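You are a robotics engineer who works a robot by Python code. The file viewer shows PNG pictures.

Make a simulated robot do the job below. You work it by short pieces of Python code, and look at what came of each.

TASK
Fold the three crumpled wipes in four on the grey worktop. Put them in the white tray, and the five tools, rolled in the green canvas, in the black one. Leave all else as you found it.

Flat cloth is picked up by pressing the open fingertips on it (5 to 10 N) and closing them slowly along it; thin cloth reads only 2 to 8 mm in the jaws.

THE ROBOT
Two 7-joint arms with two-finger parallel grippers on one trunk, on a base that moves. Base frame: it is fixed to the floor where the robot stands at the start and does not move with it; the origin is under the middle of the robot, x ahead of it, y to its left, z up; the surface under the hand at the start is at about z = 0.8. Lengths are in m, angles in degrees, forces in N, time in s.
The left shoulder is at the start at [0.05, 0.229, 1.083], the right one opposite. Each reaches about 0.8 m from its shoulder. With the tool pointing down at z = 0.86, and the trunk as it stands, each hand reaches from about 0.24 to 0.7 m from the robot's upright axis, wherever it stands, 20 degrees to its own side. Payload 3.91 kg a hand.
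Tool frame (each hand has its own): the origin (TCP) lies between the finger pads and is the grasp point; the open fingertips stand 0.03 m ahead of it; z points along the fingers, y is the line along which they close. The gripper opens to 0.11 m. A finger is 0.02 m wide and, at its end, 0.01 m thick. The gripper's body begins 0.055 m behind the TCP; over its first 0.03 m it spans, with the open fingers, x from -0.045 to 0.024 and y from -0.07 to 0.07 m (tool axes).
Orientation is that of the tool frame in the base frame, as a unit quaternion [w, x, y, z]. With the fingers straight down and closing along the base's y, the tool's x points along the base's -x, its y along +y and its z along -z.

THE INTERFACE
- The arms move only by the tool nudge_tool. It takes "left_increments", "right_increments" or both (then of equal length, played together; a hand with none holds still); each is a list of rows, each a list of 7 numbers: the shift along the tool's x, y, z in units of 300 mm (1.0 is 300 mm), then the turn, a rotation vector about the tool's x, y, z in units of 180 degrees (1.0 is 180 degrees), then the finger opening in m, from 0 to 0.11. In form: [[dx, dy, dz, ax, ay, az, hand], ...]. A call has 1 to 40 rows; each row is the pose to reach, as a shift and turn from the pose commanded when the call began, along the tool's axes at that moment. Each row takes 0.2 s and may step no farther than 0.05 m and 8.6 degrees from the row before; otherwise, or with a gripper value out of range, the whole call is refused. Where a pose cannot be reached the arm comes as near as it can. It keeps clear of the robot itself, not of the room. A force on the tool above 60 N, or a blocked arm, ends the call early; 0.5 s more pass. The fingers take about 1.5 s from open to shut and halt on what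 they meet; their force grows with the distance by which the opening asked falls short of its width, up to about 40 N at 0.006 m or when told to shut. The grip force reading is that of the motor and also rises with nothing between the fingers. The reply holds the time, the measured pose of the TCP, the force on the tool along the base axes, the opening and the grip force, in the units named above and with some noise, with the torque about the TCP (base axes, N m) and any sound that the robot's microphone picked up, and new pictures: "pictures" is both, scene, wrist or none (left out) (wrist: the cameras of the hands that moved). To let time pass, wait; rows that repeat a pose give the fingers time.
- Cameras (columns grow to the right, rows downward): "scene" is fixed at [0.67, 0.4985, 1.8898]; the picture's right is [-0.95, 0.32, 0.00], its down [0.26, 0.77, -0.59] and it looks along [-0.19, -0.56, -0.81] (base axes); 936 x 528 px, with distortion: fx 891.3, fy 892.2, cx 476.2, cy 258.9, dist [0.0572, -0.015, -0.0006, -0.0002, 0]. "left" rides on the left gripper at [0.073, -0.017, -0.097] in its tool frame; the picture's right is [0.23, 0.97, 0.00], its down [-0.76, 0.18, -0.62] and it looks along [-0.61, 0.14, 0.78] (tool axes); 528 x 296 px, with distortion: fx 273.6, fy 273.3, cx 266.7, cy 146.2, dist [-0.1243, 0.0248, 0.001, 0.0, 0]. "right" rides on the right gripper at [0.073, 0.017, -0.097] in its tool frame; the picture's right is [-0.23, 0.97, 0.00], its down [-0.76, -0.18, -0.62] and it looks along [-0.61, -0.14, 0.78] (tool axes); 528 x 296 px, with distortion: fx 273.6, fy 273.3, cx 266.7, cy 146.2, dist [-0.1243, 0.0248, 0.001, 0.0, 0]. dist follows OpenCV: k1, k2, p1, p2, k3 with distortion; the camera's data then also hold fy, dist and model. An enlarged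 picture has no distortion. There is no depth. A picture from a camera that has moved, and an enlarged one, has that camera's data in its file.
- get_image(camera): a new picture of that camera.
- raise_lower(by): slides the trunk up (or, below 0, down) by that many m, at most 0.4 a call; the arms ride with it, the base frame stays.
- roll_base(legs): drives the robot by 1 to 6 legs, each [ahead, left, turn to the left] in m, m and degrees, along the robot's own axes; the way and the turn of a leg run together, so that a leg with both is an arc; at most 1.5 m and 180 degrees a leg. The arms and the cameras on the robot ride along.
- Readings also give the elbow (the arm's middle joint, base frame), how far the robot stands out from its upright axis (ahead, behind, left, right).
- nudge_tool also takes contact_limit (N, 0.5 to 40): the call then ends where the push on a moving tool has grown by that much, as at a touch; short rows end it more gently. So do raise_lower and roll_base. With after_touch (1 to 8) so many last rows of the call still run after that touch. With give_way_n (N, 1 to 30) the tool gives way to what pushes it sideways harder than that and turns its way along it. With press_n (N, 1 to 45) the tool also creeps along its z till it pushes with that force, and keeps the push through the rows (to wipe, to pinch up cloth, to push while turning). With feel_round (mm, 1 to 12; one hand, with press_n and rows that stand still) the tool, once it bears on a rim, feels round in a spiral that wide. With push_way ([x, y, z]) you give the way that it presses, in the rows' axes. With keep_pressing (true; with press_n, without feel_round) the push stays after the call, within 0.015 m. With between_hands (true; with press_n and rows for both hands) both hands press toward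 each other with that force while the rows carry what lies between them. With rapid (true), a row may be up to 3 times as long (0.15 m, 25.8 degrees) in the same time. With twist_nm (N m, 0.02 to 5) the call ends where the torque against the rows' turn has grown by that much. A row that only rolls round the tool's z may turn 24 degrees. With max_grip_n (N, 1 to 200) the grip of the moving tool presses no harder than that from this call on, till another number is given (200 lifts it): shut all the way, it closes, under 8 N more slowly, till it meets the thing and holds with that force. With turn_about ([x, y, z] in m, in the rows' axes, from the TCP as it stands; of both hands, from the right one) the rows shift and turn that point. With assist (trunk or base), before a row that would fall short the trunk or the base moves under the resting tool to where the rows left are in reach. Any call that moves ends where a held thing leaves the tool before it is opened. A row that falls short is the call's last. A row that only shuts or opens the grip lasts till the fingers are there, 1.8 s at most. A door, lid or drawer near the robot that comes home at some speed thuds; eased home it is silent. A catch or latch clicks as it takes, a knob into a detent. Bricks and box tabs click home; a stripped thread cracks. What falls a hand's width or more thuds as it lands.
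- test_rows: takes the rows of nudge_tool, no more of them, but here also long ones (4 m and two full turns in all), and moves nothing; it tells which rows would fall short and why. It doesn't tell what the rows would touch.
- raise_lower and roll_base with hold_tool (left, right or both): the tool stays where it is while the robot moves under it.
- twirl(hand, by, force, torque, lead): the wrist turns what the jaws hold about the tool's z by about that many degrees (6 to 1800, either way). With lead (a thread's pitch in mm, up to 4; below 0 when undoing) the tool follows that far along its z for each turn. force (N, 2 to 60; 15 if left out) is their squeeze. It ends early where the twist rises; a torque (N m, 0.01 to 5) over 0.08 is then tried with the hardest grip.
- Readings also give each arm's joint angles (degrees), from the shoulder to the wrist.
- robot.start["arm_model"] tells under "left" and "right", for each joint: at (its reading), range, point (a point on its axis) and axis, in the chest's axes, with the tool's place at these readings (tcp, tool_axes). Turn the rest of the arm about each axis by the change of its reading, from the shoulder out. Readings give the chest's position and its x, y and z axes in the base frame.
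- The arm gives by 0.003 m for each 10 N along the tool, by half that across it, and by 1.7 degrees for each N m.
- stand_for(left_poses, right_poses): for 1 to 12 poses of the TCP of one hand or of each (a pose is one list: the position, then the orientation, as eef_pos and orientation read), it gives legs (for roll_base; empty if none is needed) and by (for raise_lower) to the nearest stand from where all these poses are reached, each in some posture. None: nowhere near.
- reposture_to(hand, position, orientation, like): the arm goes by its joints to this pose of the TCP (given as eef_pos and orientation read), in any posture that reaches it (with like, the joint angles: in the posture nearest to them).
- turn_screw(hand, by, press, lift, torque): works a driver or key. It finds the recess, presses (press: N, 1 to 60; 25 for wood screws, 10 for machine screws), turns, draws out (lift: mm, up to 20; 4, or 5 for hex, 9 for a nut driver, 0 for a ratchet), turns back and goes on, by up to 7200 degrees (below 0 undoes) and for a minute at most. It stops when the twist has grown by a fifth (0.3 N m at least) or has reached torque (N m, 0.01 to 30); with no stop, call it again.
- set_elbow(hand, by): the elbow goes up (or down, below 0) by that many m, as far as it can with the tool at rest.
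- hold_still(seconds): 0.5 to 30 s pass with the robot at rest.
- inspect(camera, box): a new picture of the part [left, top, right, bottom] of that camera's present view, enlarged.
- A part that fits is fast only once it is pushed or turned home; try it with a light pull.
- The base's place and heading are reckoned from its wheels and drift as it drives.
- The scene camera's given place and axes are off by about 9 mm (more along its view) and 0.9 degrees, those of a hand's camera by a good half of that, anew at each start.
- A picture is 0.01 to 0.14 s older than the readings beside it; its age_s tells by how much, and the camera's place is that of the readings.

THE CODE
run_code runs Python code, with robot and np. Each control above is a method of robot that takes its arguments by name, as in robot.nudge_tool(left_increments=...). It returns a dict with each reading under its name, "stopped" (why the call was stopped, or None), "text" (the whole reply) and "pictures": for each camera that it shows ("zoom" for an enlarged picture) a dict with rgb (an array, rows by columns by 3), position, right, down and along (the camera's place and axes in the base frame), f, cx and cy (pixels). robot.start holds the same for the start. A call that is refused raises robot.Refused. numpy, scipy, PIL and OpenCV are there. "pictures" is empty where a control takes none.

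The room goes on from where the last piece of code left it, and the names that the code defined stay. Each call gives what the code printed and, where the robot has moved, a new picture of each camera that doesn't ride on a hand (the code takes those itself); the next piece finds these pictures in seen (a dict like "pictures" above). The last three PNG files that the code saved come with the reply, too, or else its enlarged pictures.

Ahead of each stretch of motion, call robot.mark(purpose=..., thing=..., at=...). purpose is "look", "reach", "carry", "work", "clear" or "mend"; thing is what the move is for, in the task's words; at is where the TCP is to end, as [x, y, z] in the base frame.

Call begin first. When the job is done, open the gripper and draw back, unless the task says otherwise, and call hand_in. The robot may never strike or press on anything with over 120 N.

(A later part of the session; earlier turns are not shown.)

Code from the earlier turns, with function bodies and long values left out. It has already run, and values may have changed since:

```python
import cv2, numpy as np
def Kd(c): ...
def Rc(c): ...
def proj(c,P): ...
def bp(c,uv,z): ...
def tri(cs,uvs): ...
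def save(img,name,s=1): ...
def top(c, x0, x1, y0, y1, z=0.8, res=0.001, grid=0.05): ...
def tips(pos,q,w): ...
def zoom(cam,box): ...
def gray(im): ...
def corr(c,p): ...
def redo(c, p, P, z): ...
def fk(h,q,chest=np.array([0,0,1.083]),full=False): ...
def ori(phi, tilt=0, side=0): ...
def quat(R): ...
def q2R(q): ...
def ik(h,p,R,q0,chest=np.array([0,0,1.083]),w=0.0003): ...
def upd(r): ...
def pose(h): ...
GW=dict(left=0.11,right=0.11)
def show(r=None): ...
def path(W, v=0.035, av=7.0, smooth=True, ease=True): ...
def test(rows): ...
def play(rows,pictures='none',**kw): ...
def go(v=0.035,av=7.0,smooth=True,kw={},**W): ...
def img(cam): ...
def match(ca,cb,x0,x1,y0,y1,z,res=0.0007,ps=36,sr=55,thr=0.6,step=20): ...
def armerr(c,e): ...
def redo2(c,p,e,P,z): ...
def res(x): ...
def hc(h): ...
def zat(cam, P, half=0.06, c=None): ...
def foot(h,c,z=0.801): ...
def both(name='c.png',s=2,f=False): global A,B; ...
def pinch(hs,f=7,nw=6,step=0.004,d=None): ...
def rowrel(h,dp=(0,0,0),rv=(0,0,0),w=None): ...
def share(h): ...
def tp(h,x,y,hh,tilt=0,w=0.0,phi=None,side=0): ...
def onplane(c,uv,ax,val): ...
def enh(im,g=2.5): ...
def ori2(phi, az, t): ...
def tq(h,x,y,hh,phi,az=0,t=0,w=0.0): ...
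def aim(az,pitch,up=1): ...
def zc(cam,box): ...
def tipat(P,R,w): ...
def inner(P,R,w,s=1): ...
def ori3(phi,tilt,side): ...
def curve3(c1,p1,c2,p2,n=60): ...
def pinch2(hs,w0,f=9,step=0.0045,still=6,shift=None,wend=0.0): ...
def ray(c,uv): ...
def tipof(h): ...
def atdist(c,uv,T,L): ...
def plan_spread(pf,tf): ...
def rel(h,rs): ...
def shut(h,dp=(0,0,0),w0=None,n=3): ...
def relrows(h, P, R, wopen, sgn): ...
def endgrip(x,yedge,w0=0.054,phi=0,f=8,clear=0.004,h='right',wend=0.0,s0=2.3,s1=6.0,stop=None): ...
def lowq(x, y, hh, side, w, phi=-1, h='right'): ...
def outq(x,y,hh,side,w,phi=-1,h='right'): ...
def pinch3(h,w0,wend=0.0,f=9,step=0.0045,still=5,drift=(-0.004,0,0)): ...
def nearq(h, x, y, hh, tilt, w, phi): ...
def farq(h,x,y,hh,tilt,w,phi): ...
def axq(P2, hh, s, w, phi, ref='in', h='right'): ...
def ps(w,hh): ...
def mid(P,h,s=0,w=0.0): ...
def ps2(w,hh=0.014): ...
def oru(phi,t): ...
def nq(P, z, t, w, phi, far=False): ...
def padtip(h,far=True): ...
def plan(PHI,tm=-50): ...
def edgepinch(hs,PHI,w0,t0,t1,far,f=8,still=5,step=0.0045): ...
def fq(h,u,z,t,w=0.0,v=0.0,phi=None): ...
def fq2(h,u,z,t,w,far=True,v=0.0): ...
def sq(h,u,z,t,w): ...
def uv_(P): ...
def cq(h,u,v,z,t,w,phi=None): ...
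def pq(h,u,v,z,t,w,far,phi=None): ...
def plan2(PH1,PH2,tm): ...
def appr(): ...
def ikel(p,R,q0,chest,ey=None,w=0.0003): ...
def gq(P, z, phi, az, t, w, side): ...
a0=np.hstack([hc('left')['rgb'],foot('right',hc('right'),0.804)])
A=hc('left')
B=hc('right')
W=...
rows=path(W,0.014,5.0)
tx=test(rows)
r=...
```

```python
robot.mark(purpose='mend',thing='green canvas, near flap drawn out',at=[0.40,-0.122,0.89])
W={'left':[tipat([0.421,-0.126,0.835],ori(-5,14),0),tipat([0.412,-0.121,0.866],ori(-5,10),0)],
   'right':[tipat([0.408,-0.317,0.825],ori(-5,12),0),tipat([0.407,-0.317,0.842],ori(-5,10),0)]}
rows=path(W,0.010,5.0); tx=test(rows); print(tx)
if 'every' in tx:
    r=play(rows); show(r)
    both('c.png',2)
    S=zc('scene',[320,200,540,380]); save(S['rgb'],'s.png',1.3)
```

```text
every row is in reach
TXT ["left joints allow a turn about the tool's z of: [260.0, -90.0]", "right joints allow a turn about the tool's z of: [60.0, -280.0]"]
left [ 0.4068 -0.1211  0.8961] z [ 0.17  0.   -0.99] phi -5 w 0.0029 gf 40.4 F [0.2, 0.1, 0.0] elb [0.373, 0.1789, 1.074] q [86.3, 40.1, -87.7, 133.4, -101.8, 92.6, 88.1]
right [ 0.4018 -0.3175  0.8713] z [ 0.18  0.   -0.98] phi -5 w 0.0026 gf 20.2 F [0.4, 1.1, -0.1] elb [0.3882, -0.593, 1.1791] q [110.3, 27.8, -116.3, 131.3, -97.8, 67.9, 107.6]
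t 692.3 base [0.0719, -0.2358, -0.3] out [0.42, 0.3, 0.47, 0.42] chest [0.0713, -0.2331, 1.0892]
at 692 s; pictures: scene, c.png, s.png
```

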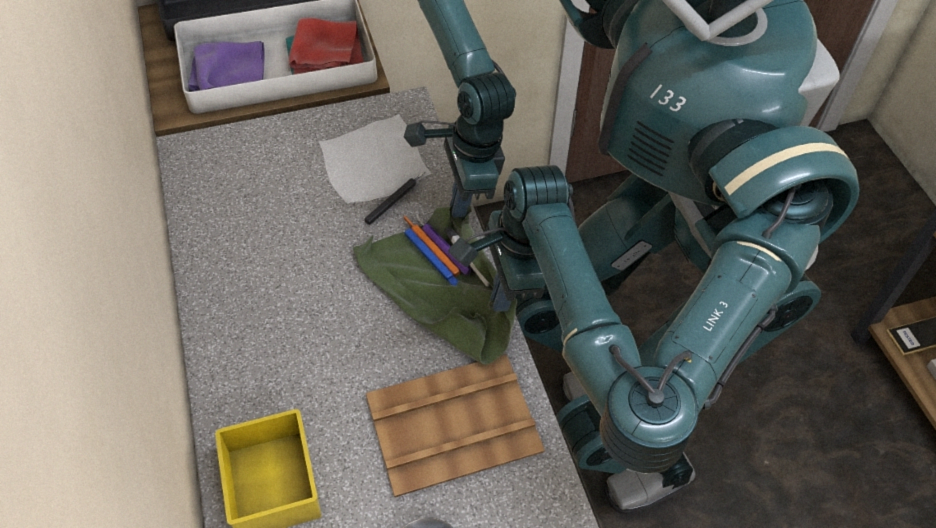

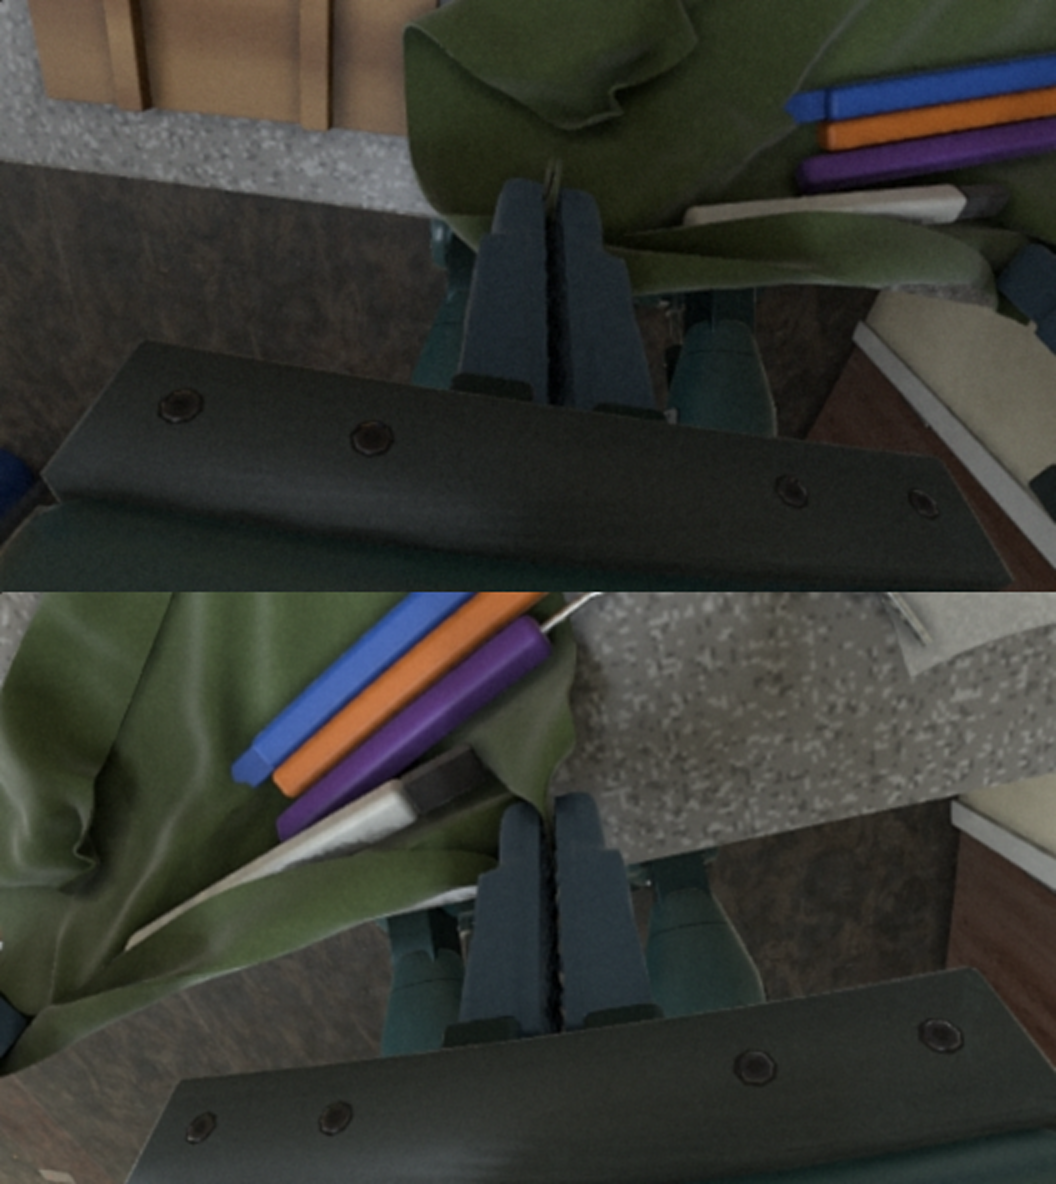

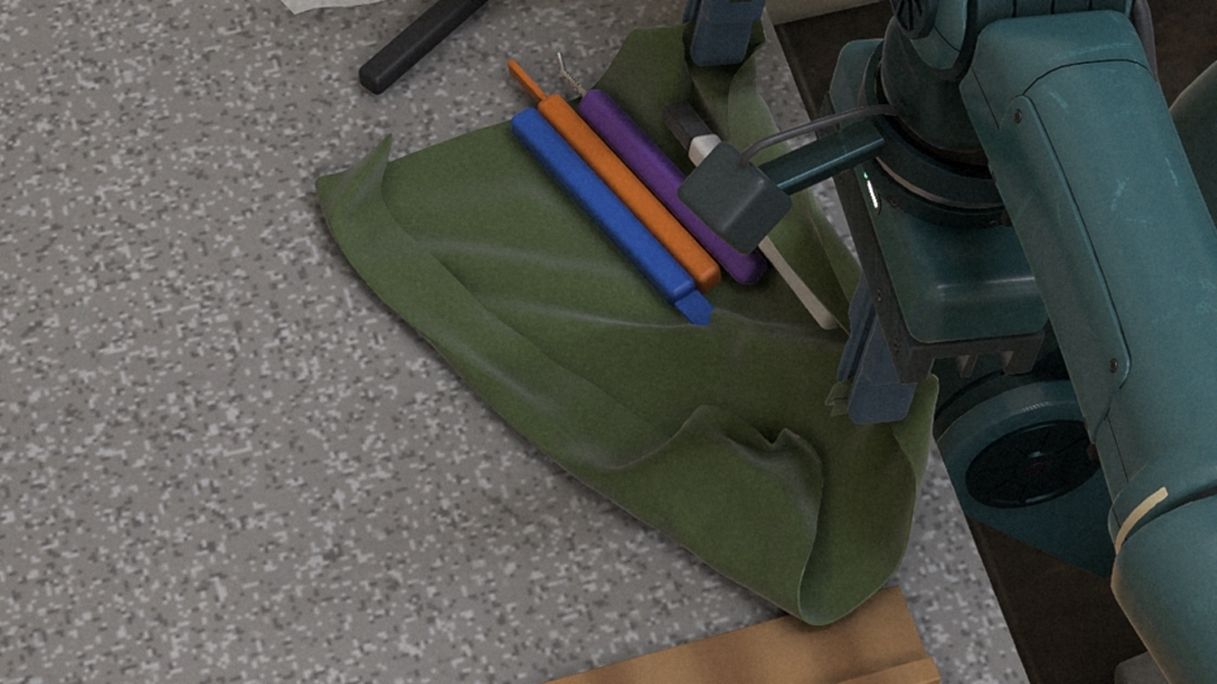

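```python
robot.mark(purpose='mend',thing='green canvas, far right corner',at=[0.555,-0.32,0.88])
r=play(path({'right':[tipat([0.398,-0.320,0.826],ori(-5,12),0),tipat([0.390,-0.321,0.812],ori(-5,14),0)]},0.010,5.0))
r=upd(robot.nudge_tool(right_increments=[rowrel('right',w=0.034)],pictures='none')); GW['right']=0.034
rows=path({'right':[tipat([0.390,-0.322,0.85],ori(-5,10),0.036),tipat([0.47,-0.325,0.875],ori(-5,3),0.04),tipat([0.552,-0.322,0.858],ori(-5,0),0.044)]},0.028,7.0); print(test(rows))
r=play(rows); show(r)
B=hc('right'); save(foot('right',B,0.805),'c.png',2.5)
S=zc('scene',[330,200,540,380]); save(S['rgb'],'s.png',1.3)
```

```text
every row is in reach
TXT ["right joints allow a turn about the tool's z of: [120.0, -240.0]"]
left [ 0.4067 -0.1214  0.896 ] z [ 0.17  0.   -0.99] phi -5 w 0.0029 gf 39.6 F [-0.1, 0.5, -0.2] elb [0.373, 0.179, 1.0731] q [86.5, 40.0, -87.5, 133.4, -101.6, 92.7, 88.1]
right [ 0.5526 -0.3223  0.8872] z [-0.   -0.01 -1.  ] phi -5 w 0.0435 gf 0.2 F [0.0, 0.5, -0.2] elb [0.4038, -0.5701, 1.1559] q [105.0, 23.4, -112.3, 91.1, -75.9, 74.3, 68.1]
t 696.8 base [0.0719, -0.2358, -0.3] out [0.58, 0.3, 0.47, 0.4] chest [0.0711, -0.2332, 1.0876]
at 697 s; pictures: scene, c.png, s.png
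```

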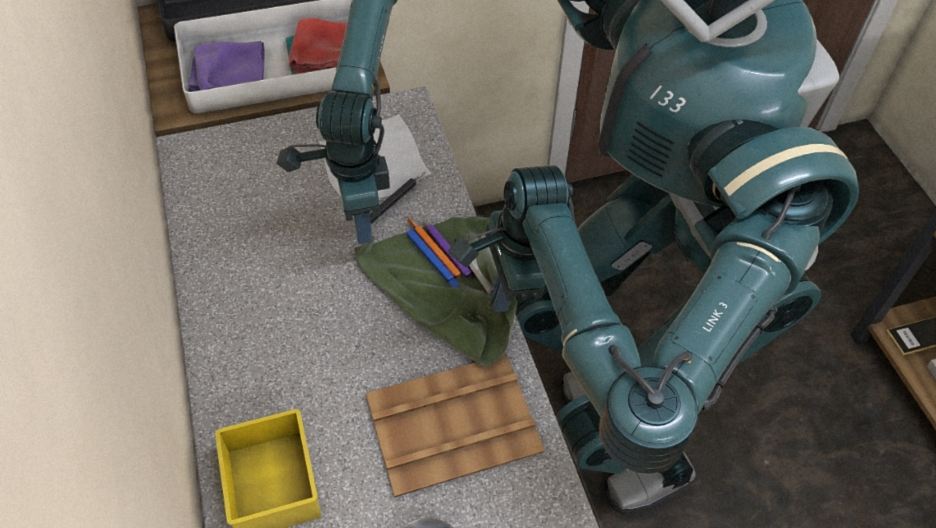

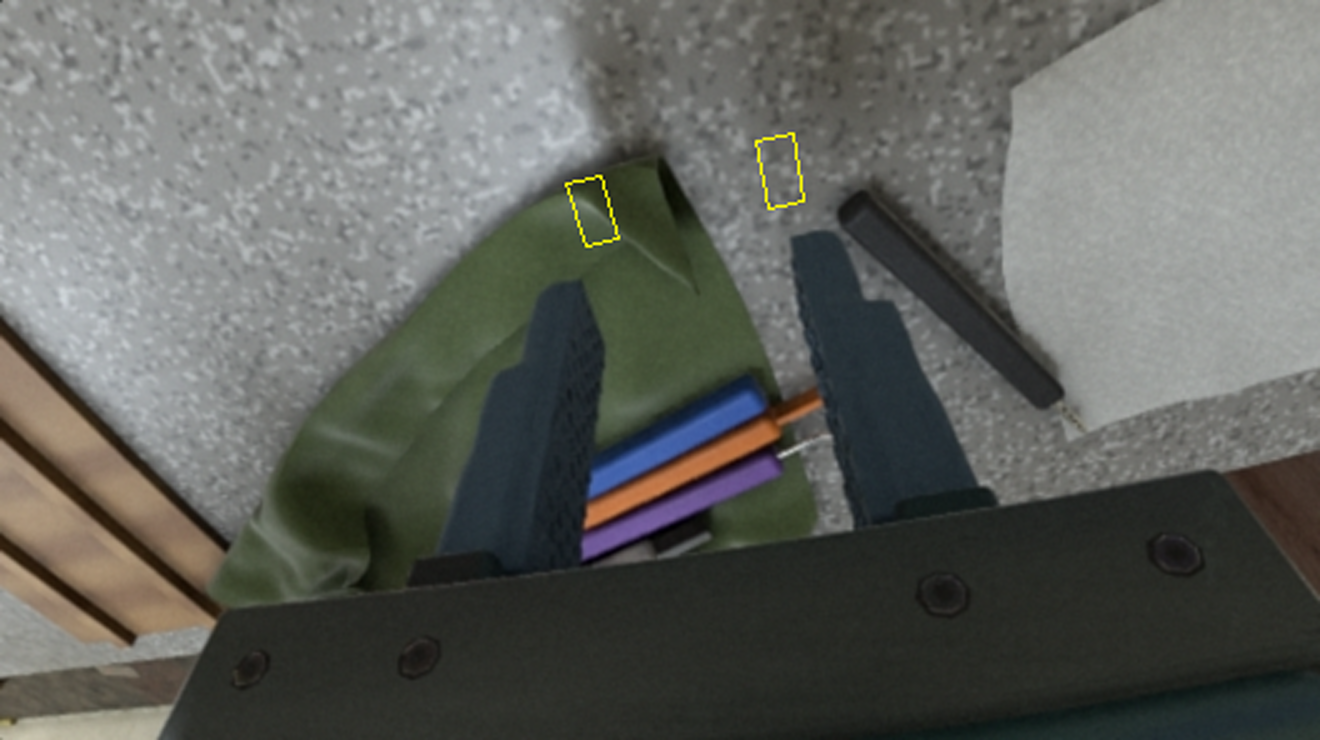

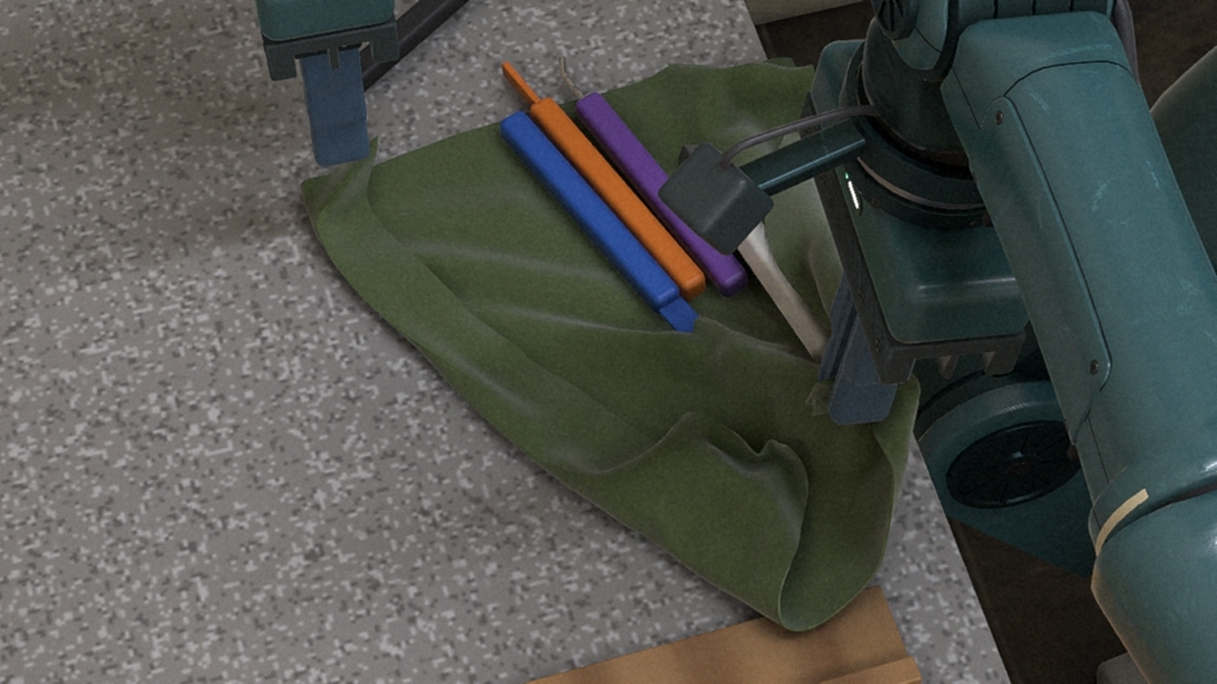

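```python
X,e=tri([B,S],[np.array([697,292])/2.5,np.array([376,139])/1.3]); print(X,e)
P=np.array([X[0]+0.006,X[1]+0.006,0]); print(P)
robot.mark(purpose='mend',thing='green canvas, far right corner',at=[P[0],P[1],0.842])
zt=max(0.8105,X[2]-0.020)
r=play(path({'right':[tipat(P+[0,0,zt],ori(-12),0.036)]},0.016,7.0))
b0=foot('right',hc('right'),0.81)
r=upd(robot.nudge_tool(right_increments=[rowrel('right',w=0.0)],max_grip_n=35,pictures='none')); GW['right']=0.0; show(r)
B=hc('right'); save(np.vstack([b0,B['rgb']]),'c.png',2)
```

```text
[ 0.5348 -0.318   0.8247] [array([-2.4, -2.8]), array([ 3.1, -3.8])]
[ 0.5408 -0.312   0.    ]
TXT ["right joints allow a turn about the tool's z of: [100.0, -250.0]"]
left [ 0.4067 -0.1213  0.896 ] z [ 0.17  0.   -0.99] phi -5 w 0.0029 gf 40.1 F [0.1, 0.7, -0.3] elb [0.373, 0.179, 1.0731] q [86.5, 40.1, -87.5, 133.4, -101.6, 92.7, 88.1]
right [ 0.5404 -0.3119  0.8408] z [ 0. -0. -1.] phi -12 w 0.0017 gf 36.5 F [0.1, 0.4, 0.1] elb [0.411, -0.5619, 1.135] q [100.9, 21.9, -114.9, 92.8, -80.3, 69.0, 78.7]
t 699.5 base [0.0719, -0.2358, -0.3] out [0.57, 0.3, 0.47, 0.4] chest [0.0711, -0.2332, 1.0876]
at 700 s; pictures: scene, c.png
```

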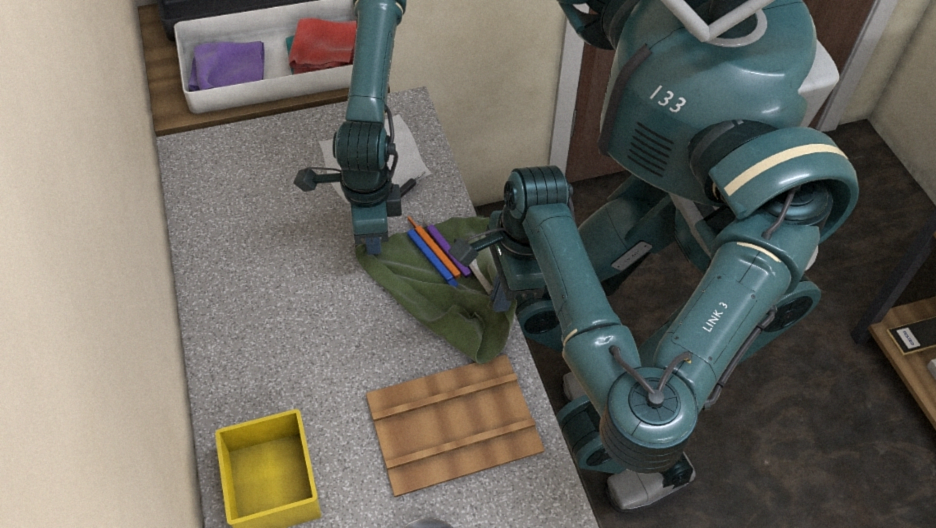

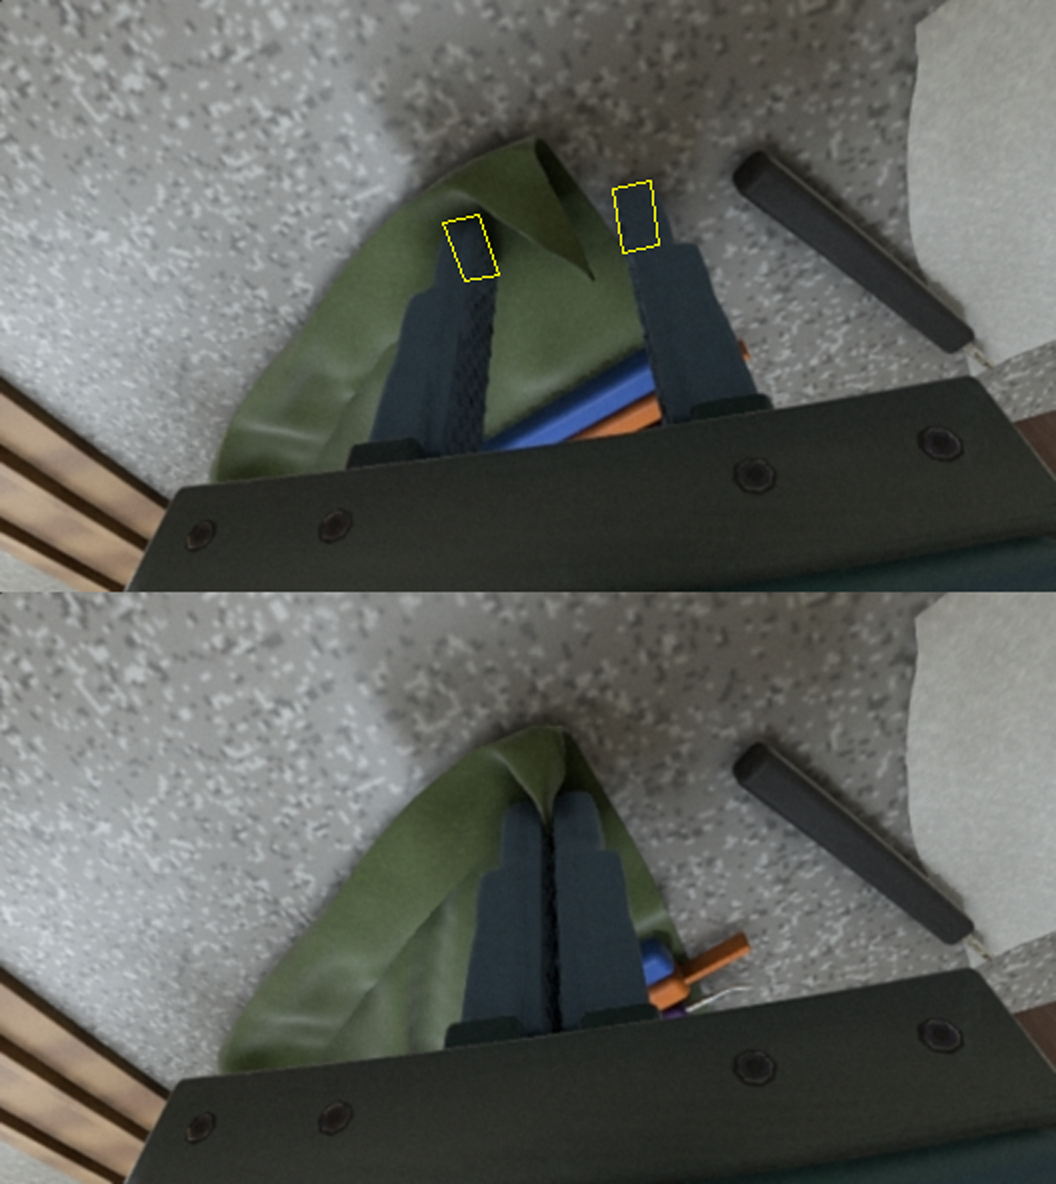

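```python
robot.mark(purpose='mend',thing='green canvas, stretched flat',at=[0.648,-0.348,0.848])
W={'right':[tipat([0.555,-0.318,0.845],ori(8,-4),0),tipat([0.600,-0.335,0.848],ori(50,-8),0),tipat([0.632,-0.345,0.830],ori(88,-8),0),tipat([0.648,-0.348,0.817],ori(105,-6),0)],
   'left':[tipat([0.412,-0.121,0.864],ori(-5,10),0),tipat([0.412,-0.122,0.850],ori(-5,14),0),tipat([0.412,-0.124,0.828],ori(-5,20),0),tipat([0.414,-0.125,0.812],ori(-5,24),0)]}
rows=path(W,0.013,7.5); tx=test(rows); print(tx)
if 'every' in tx:
    r=play(rows); show(r)
    both('c.png',2)
    S=zc('scene',[280,200,540,410]); save(S['rgb'],'s.png',1.3)
```

```text
every row is in reach
TXT ["left joints allow a turn about the tool's z of: [310.0, -100.0]", "right joints allow a turn about the tool's z of: [240.0, -100.0]"]
left [ 0.402  -0.1255  0.8393] z [ 0.41 -0.   -0.91] phi -6 w 0.0029 gf 40.0 F [1.0, 0.1, 0.2] elb [0.3741, 0.171, 1.039] q [79.7, 38.2, -99.6, 140.0, -131.0, 91.7, 98.6]
right [ 0.6508 -0.3481  0.8461] z [-0.1   0.   -0.99] phi 105 w 0.0017 gf 36.7 F [-1.1, 1.4, 0.4] elb [0.426, -0.5159, 1.0839] q [90.1, 13.3, -102.7, 52.6, -78.4, 84.7, -67.2]
t 703.5 base [0.0719, -0.2358, -0.3] out [0.65, 0.3, 0.47, 0.35] chest [0.0711, -0.2333, 1.0879]
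at 703 s; pictures: scene, c.png, s.png
```

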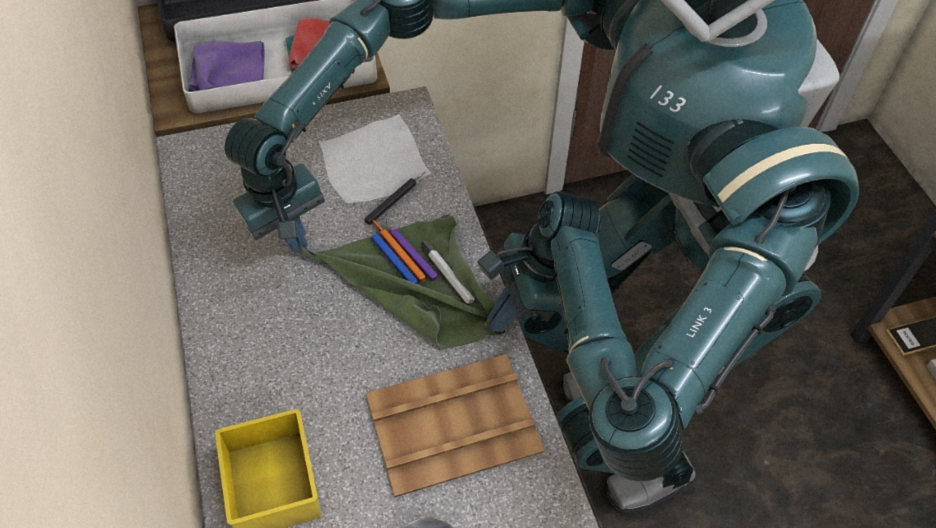

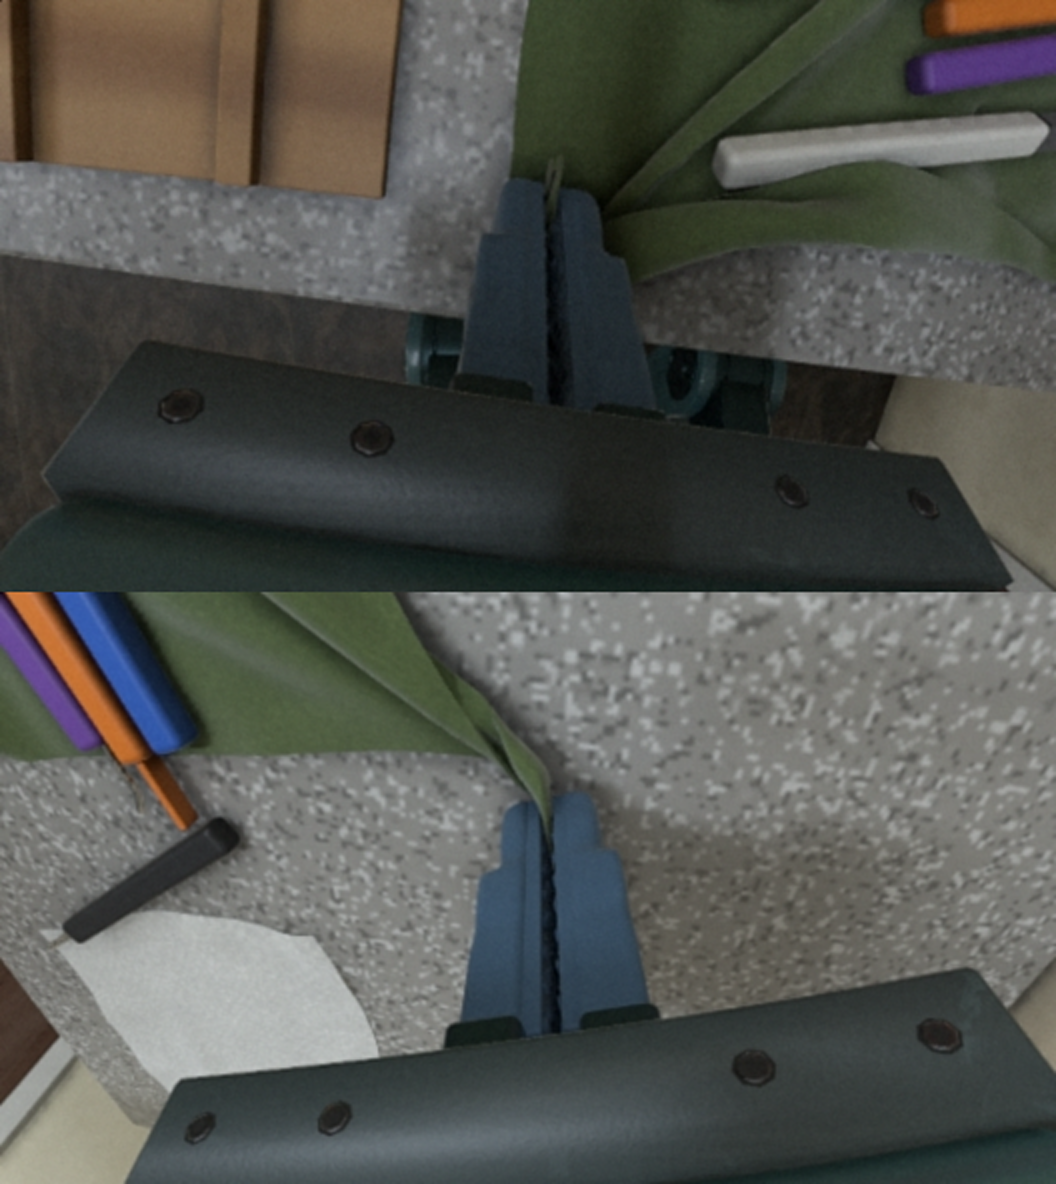

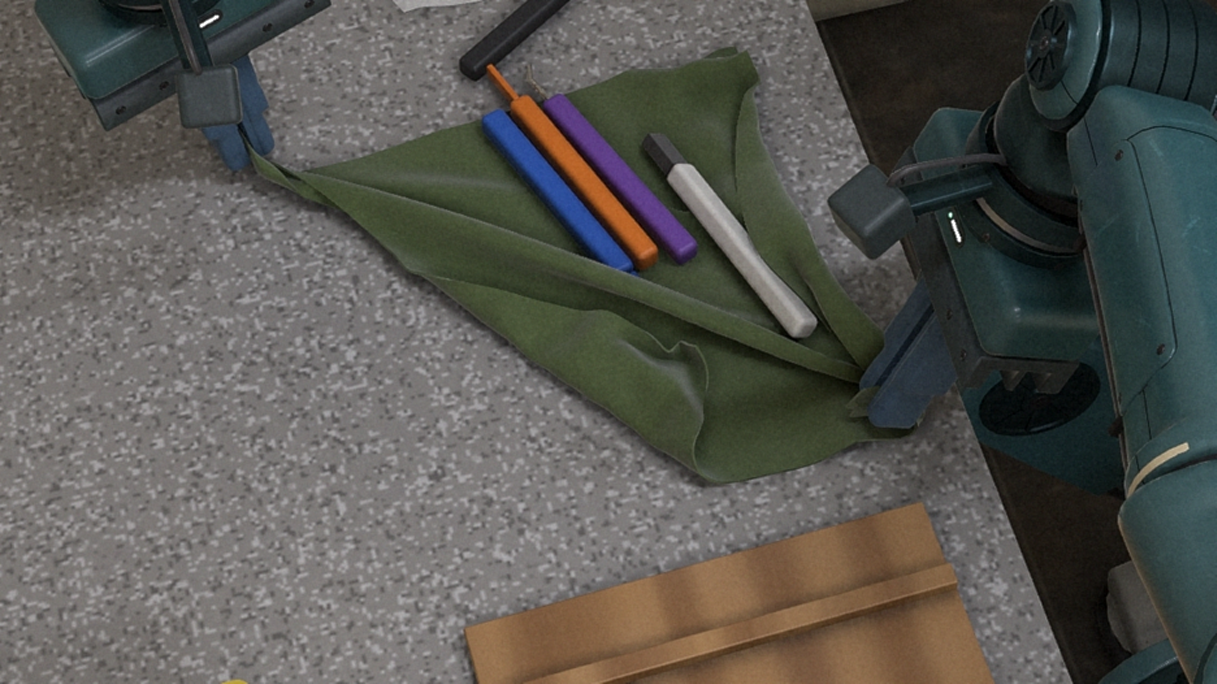

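```python
show()
Z=zc('scene',[280,200,540,410]); save(Z['rgb'],'z.png')
both('c.png',2)
save(top(Z,0.36,0.76,-0.5,-0.04,z=0.803,res=0.0005),'t.png')
```

```text
left [ 0.402  -0.1255  0.8393] z [ 0.41 -0.   -0.91] phi -6 w 0.0029 gf 40.0 F [1.0, 0.1, 0.2] elb [0.3741, 0.171, 1.039] q [79.7, 38.2, -99.6, 140.0, -131.0, 91.7, 98.6]
right [ 0.6508 -0.3481  0.8461] z [-0.1   0.   -0.99] phi 105 w 0.0017 gf 36.7 F [-1.1, 1.4, 0.4] elb [0.426, -0.5159, 1.0839] q [90.1, 13.3, -102.7, 52.6, -78.4, 84.7, -67.2]
t 703.5 base [0.0719, -0.2358, -0.3] out [0.65, 0.3, 0.47, 0.35] chest [0.0711, -0.2333, 1.0879]
at 703 s; pictures: z.png, c.png, t.png
```

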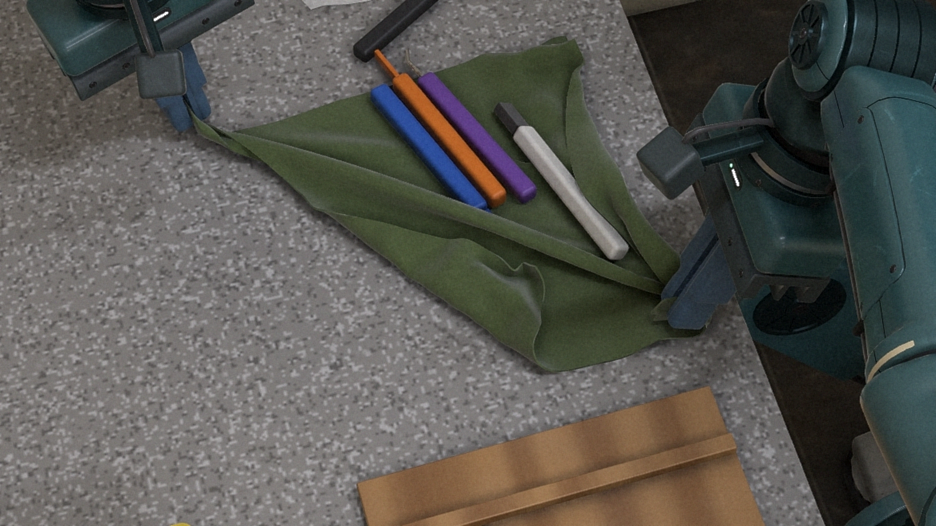

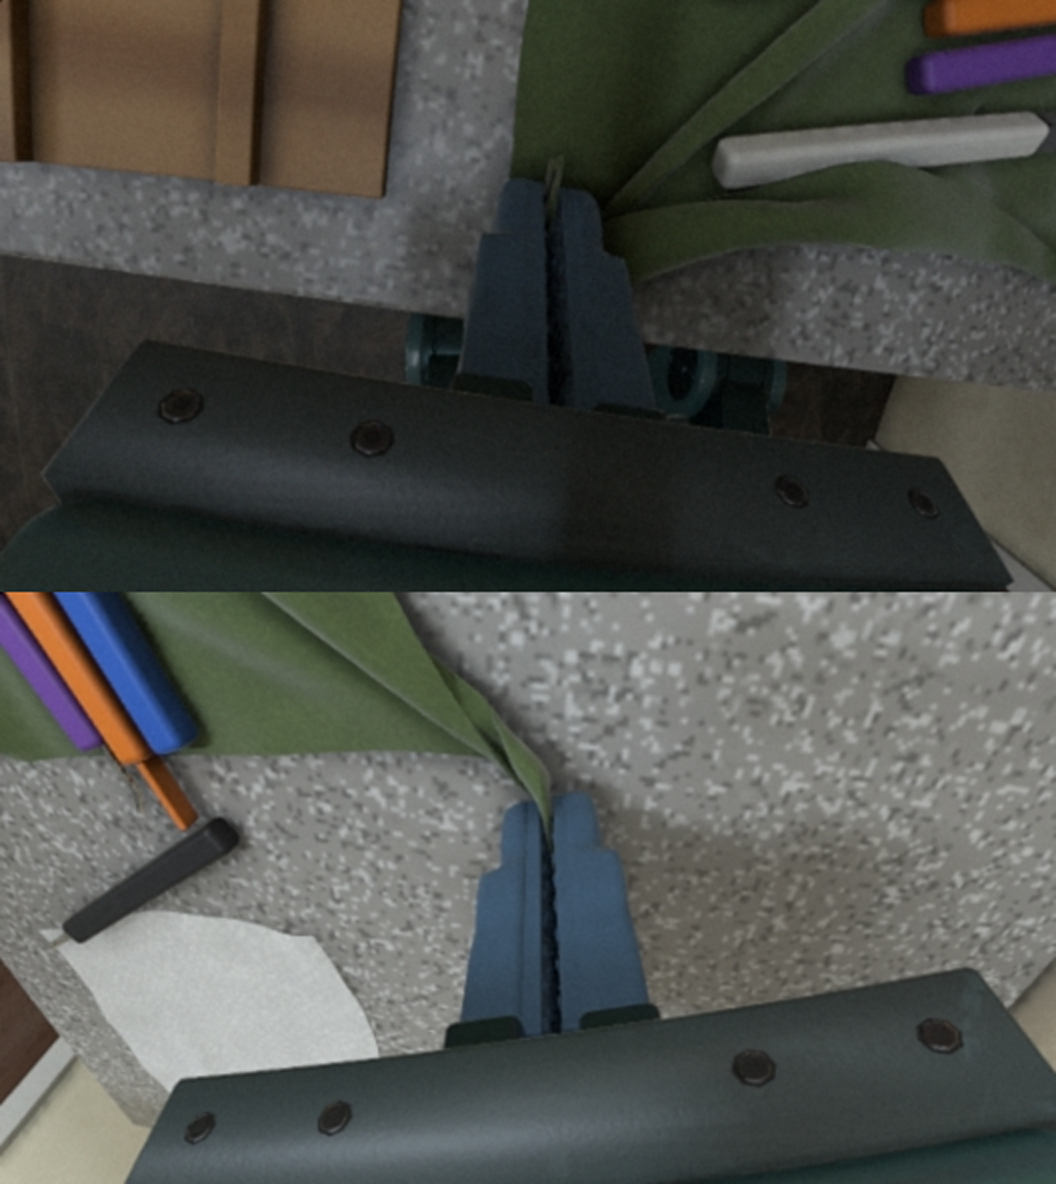

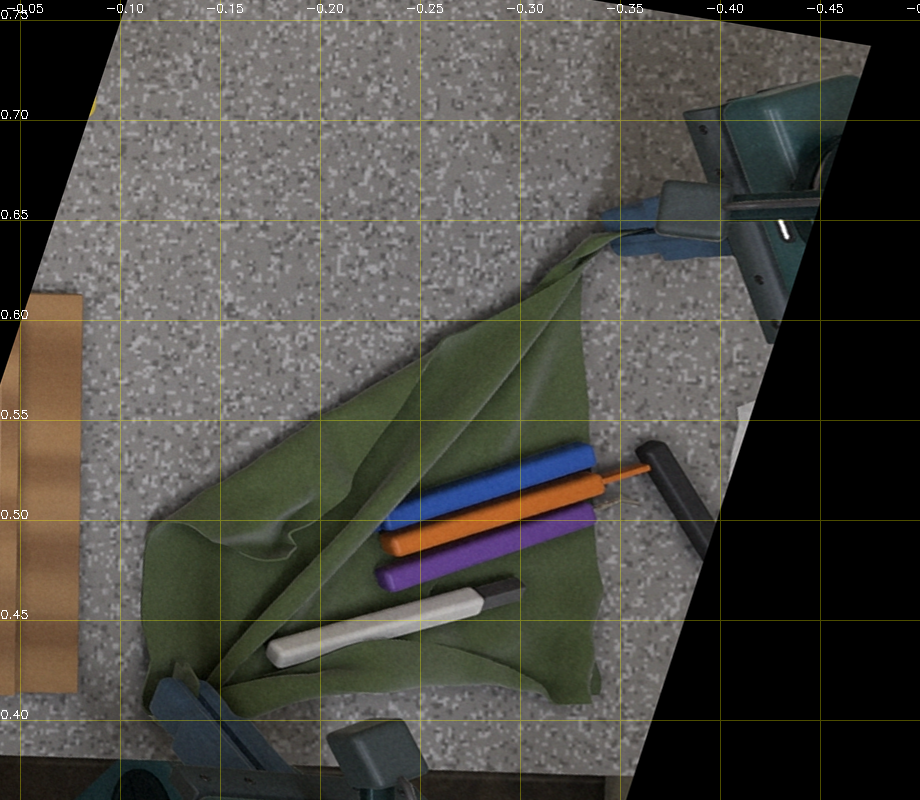

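```python
Z2=zc('scene',[360,250,490,355]); save(enh(Z2['rgb'],2.0),'z.png')
save(top(Z2,0.40,0.66,-0.36,-0.08,z=0.806,res=0.0003),'t.png')
```

```text
at 703 s; pictures: z.png, t.png
```

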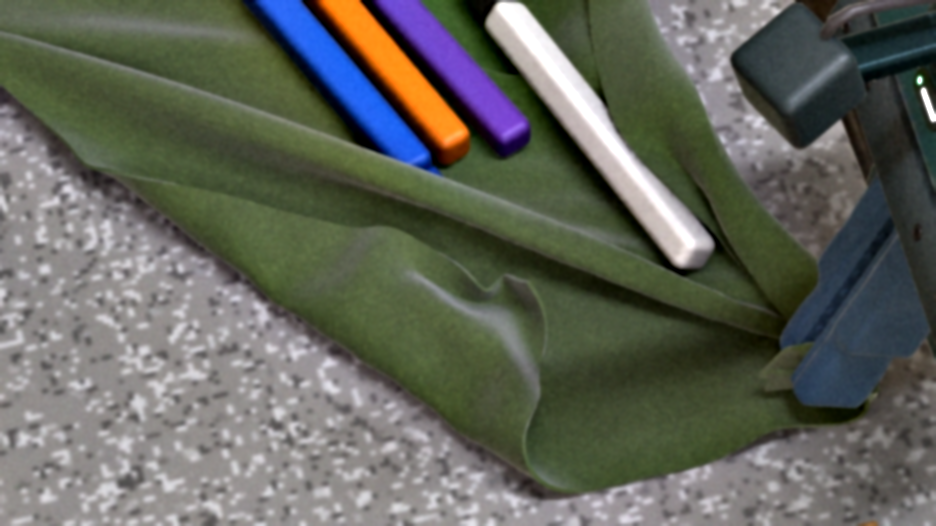

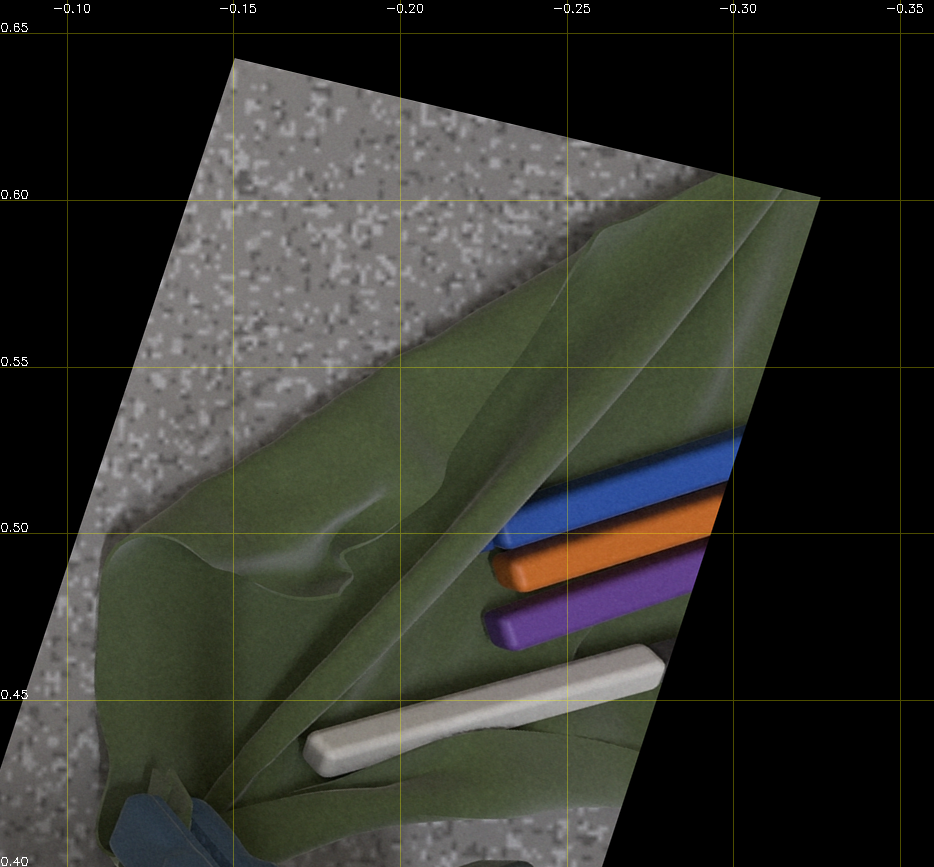

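```python
robot.mark(purpose='mend',thing='green canvas: lay near-left corner down, go to far-left corner',at=[0.49,-0.16,0.88])
R0=ori(-5,24)
W={'left':[tipat([0.411,-0.122,0.803],R0,0.0)]}
rows=path(W,v=0.02)
p,R,w=rows['left'][-1]
rows['left']+=[(p,R,0.028)]
print(test(rows)); r=play(rows); show(r)
W={'left':[tipat([0.409,-0.122,0.835],ori(-10,20),0.028),tipat([0.45,-0.14,0.865],ori(-35,10),0.034),tipat([0.492,-0.16,0.858],ori(-60,0),0.04)]}
rows=path(W,v=0.03); print(test(rows)); r=play(rows); show(r)
Z=zc('scene',[280,200,540,410]); save(Z['rgb'],'z.png')
both('c.png',2)
```

```text
every row is in reach
TXT ["left joints allow a turn about the tool's z of: [310.0, -100.0]"]
left [ 0.3988 -0.1219  0.8334] z [ 0.41 -0.   -0.91] phi -5 w 0.0275 gf 0.1 F [0.9, 2.3, 9.0] elb [0.3709, 0.1739, 1.0351] q [78.7, 38.8, -100.3, 140.3, -132.6, 91.5, 99.2]
right [ 0.6506 -0.3482  0.8465] z [-0.1   0.   -0.99] phi 105 w 0.0017 gf 36.4 F [-0.4, 0.9, 0.0] elb [0.426, -0.5159, 1.0839] q [90.2, 13.4, -102.7, 52.7, -78.4, 84.7, -67.0]
t 704.5 base [0.0719, -0.2358, -0.3] out [0.65, 0.3, 0.47, 0.35] chest [0.0708, -0.2332, 1.088]
every row is in reach
TXT ["left joints allow a turn about the tool's z of: [180.0, -150.0]"]
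left [ 0.4915 -0.1598  0.8838] z [-0.01  0.01 -1.  ] phi -60 w 0.0397 gf 0.0 F [-0.4, 0.7, 0.3] elb [0.4039, 0.126, 1.082] q [88.9, 28.8, -91.1, 105.2, -91.2, 89.0, 16.4]
right [ 0.6509 -0.3483  0.8465] z [-0.1   0.   -0.99] phi 105 w 0.0017 gf 37.1 F [-0.1, 0.4, 0.0] elb [0.4259, -0.517, 1.0841] q [90.2, 13.4, -102.7, 52.7, -78.4, 84.7, -66.9]
t 706.9 base [0.0719, -0.2358, -0.3] out [0.65, 0.3, 0.42, 0.35] chest [0.0712, -0.2333, 1.0875]
at 707 s; pictures: scene, z.png, c.png
```

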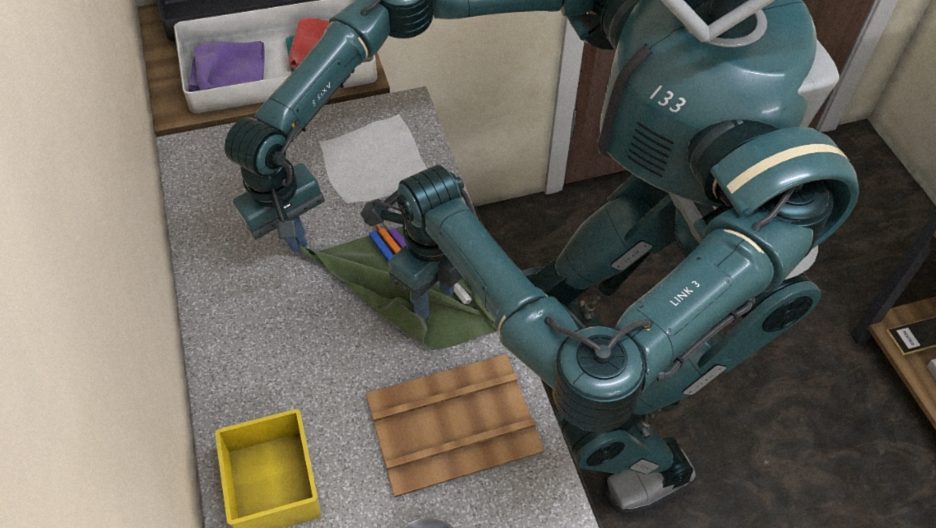

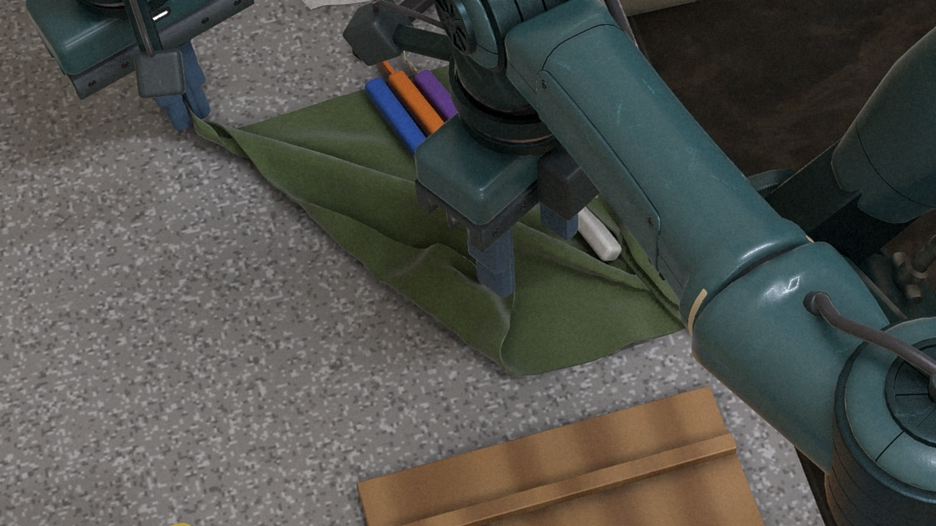

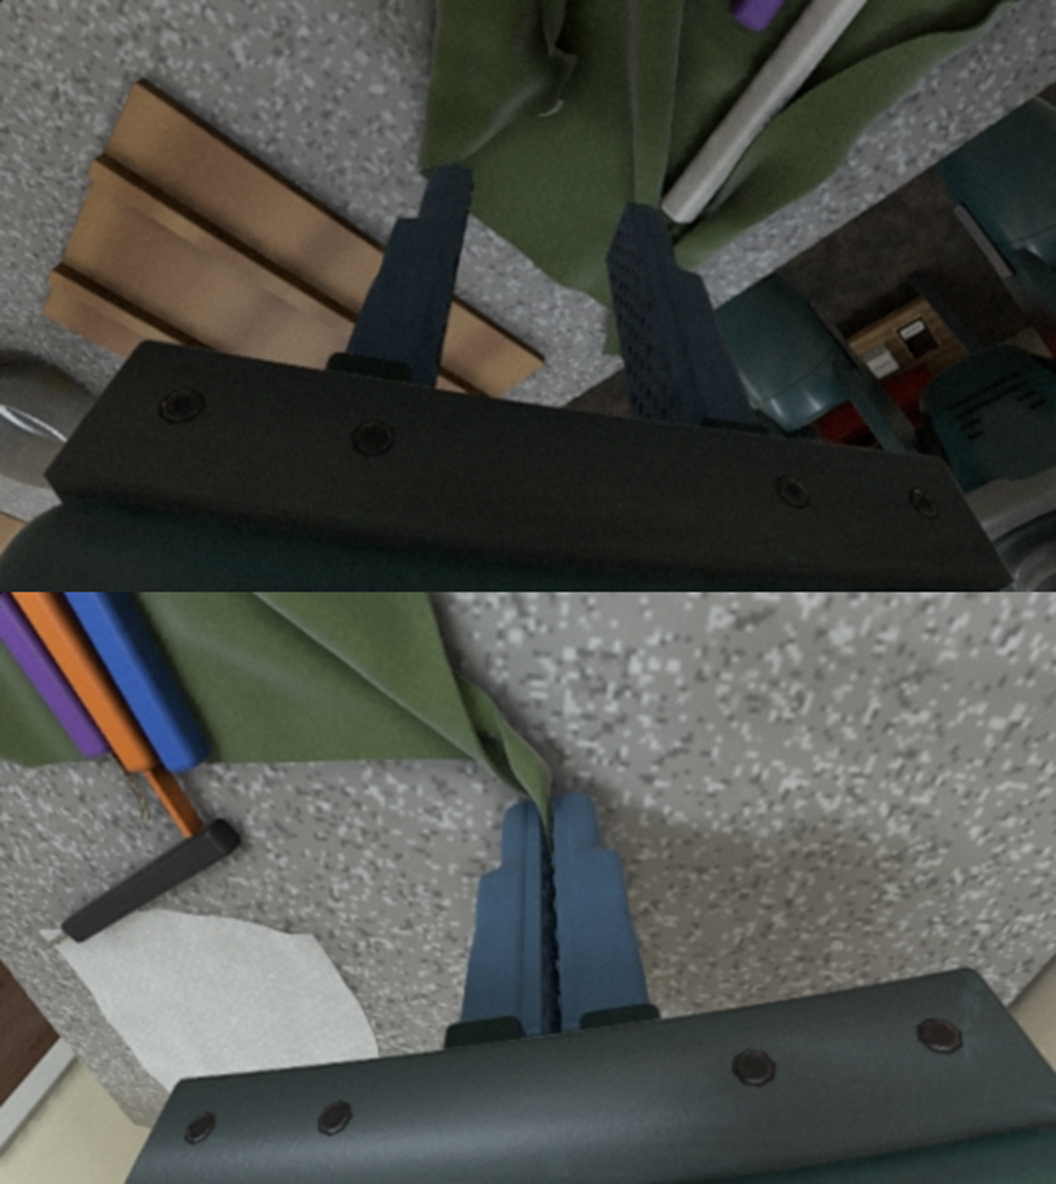

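```python
ZL=zc('left',[190,0,370,110]); save(enh(ZL['rgb'],2.5),'l.png')
Z2=zc('scene',[380,250,460,310]); save(enh(Z2['rgb'],2.5),'z.png')
print(ZL['rgb'].shape,Z2['rgb'].shape)
```

```text
(296, 528, 3) (526, 936, 3)
at 707 s; pictures: l.png, z.png
```

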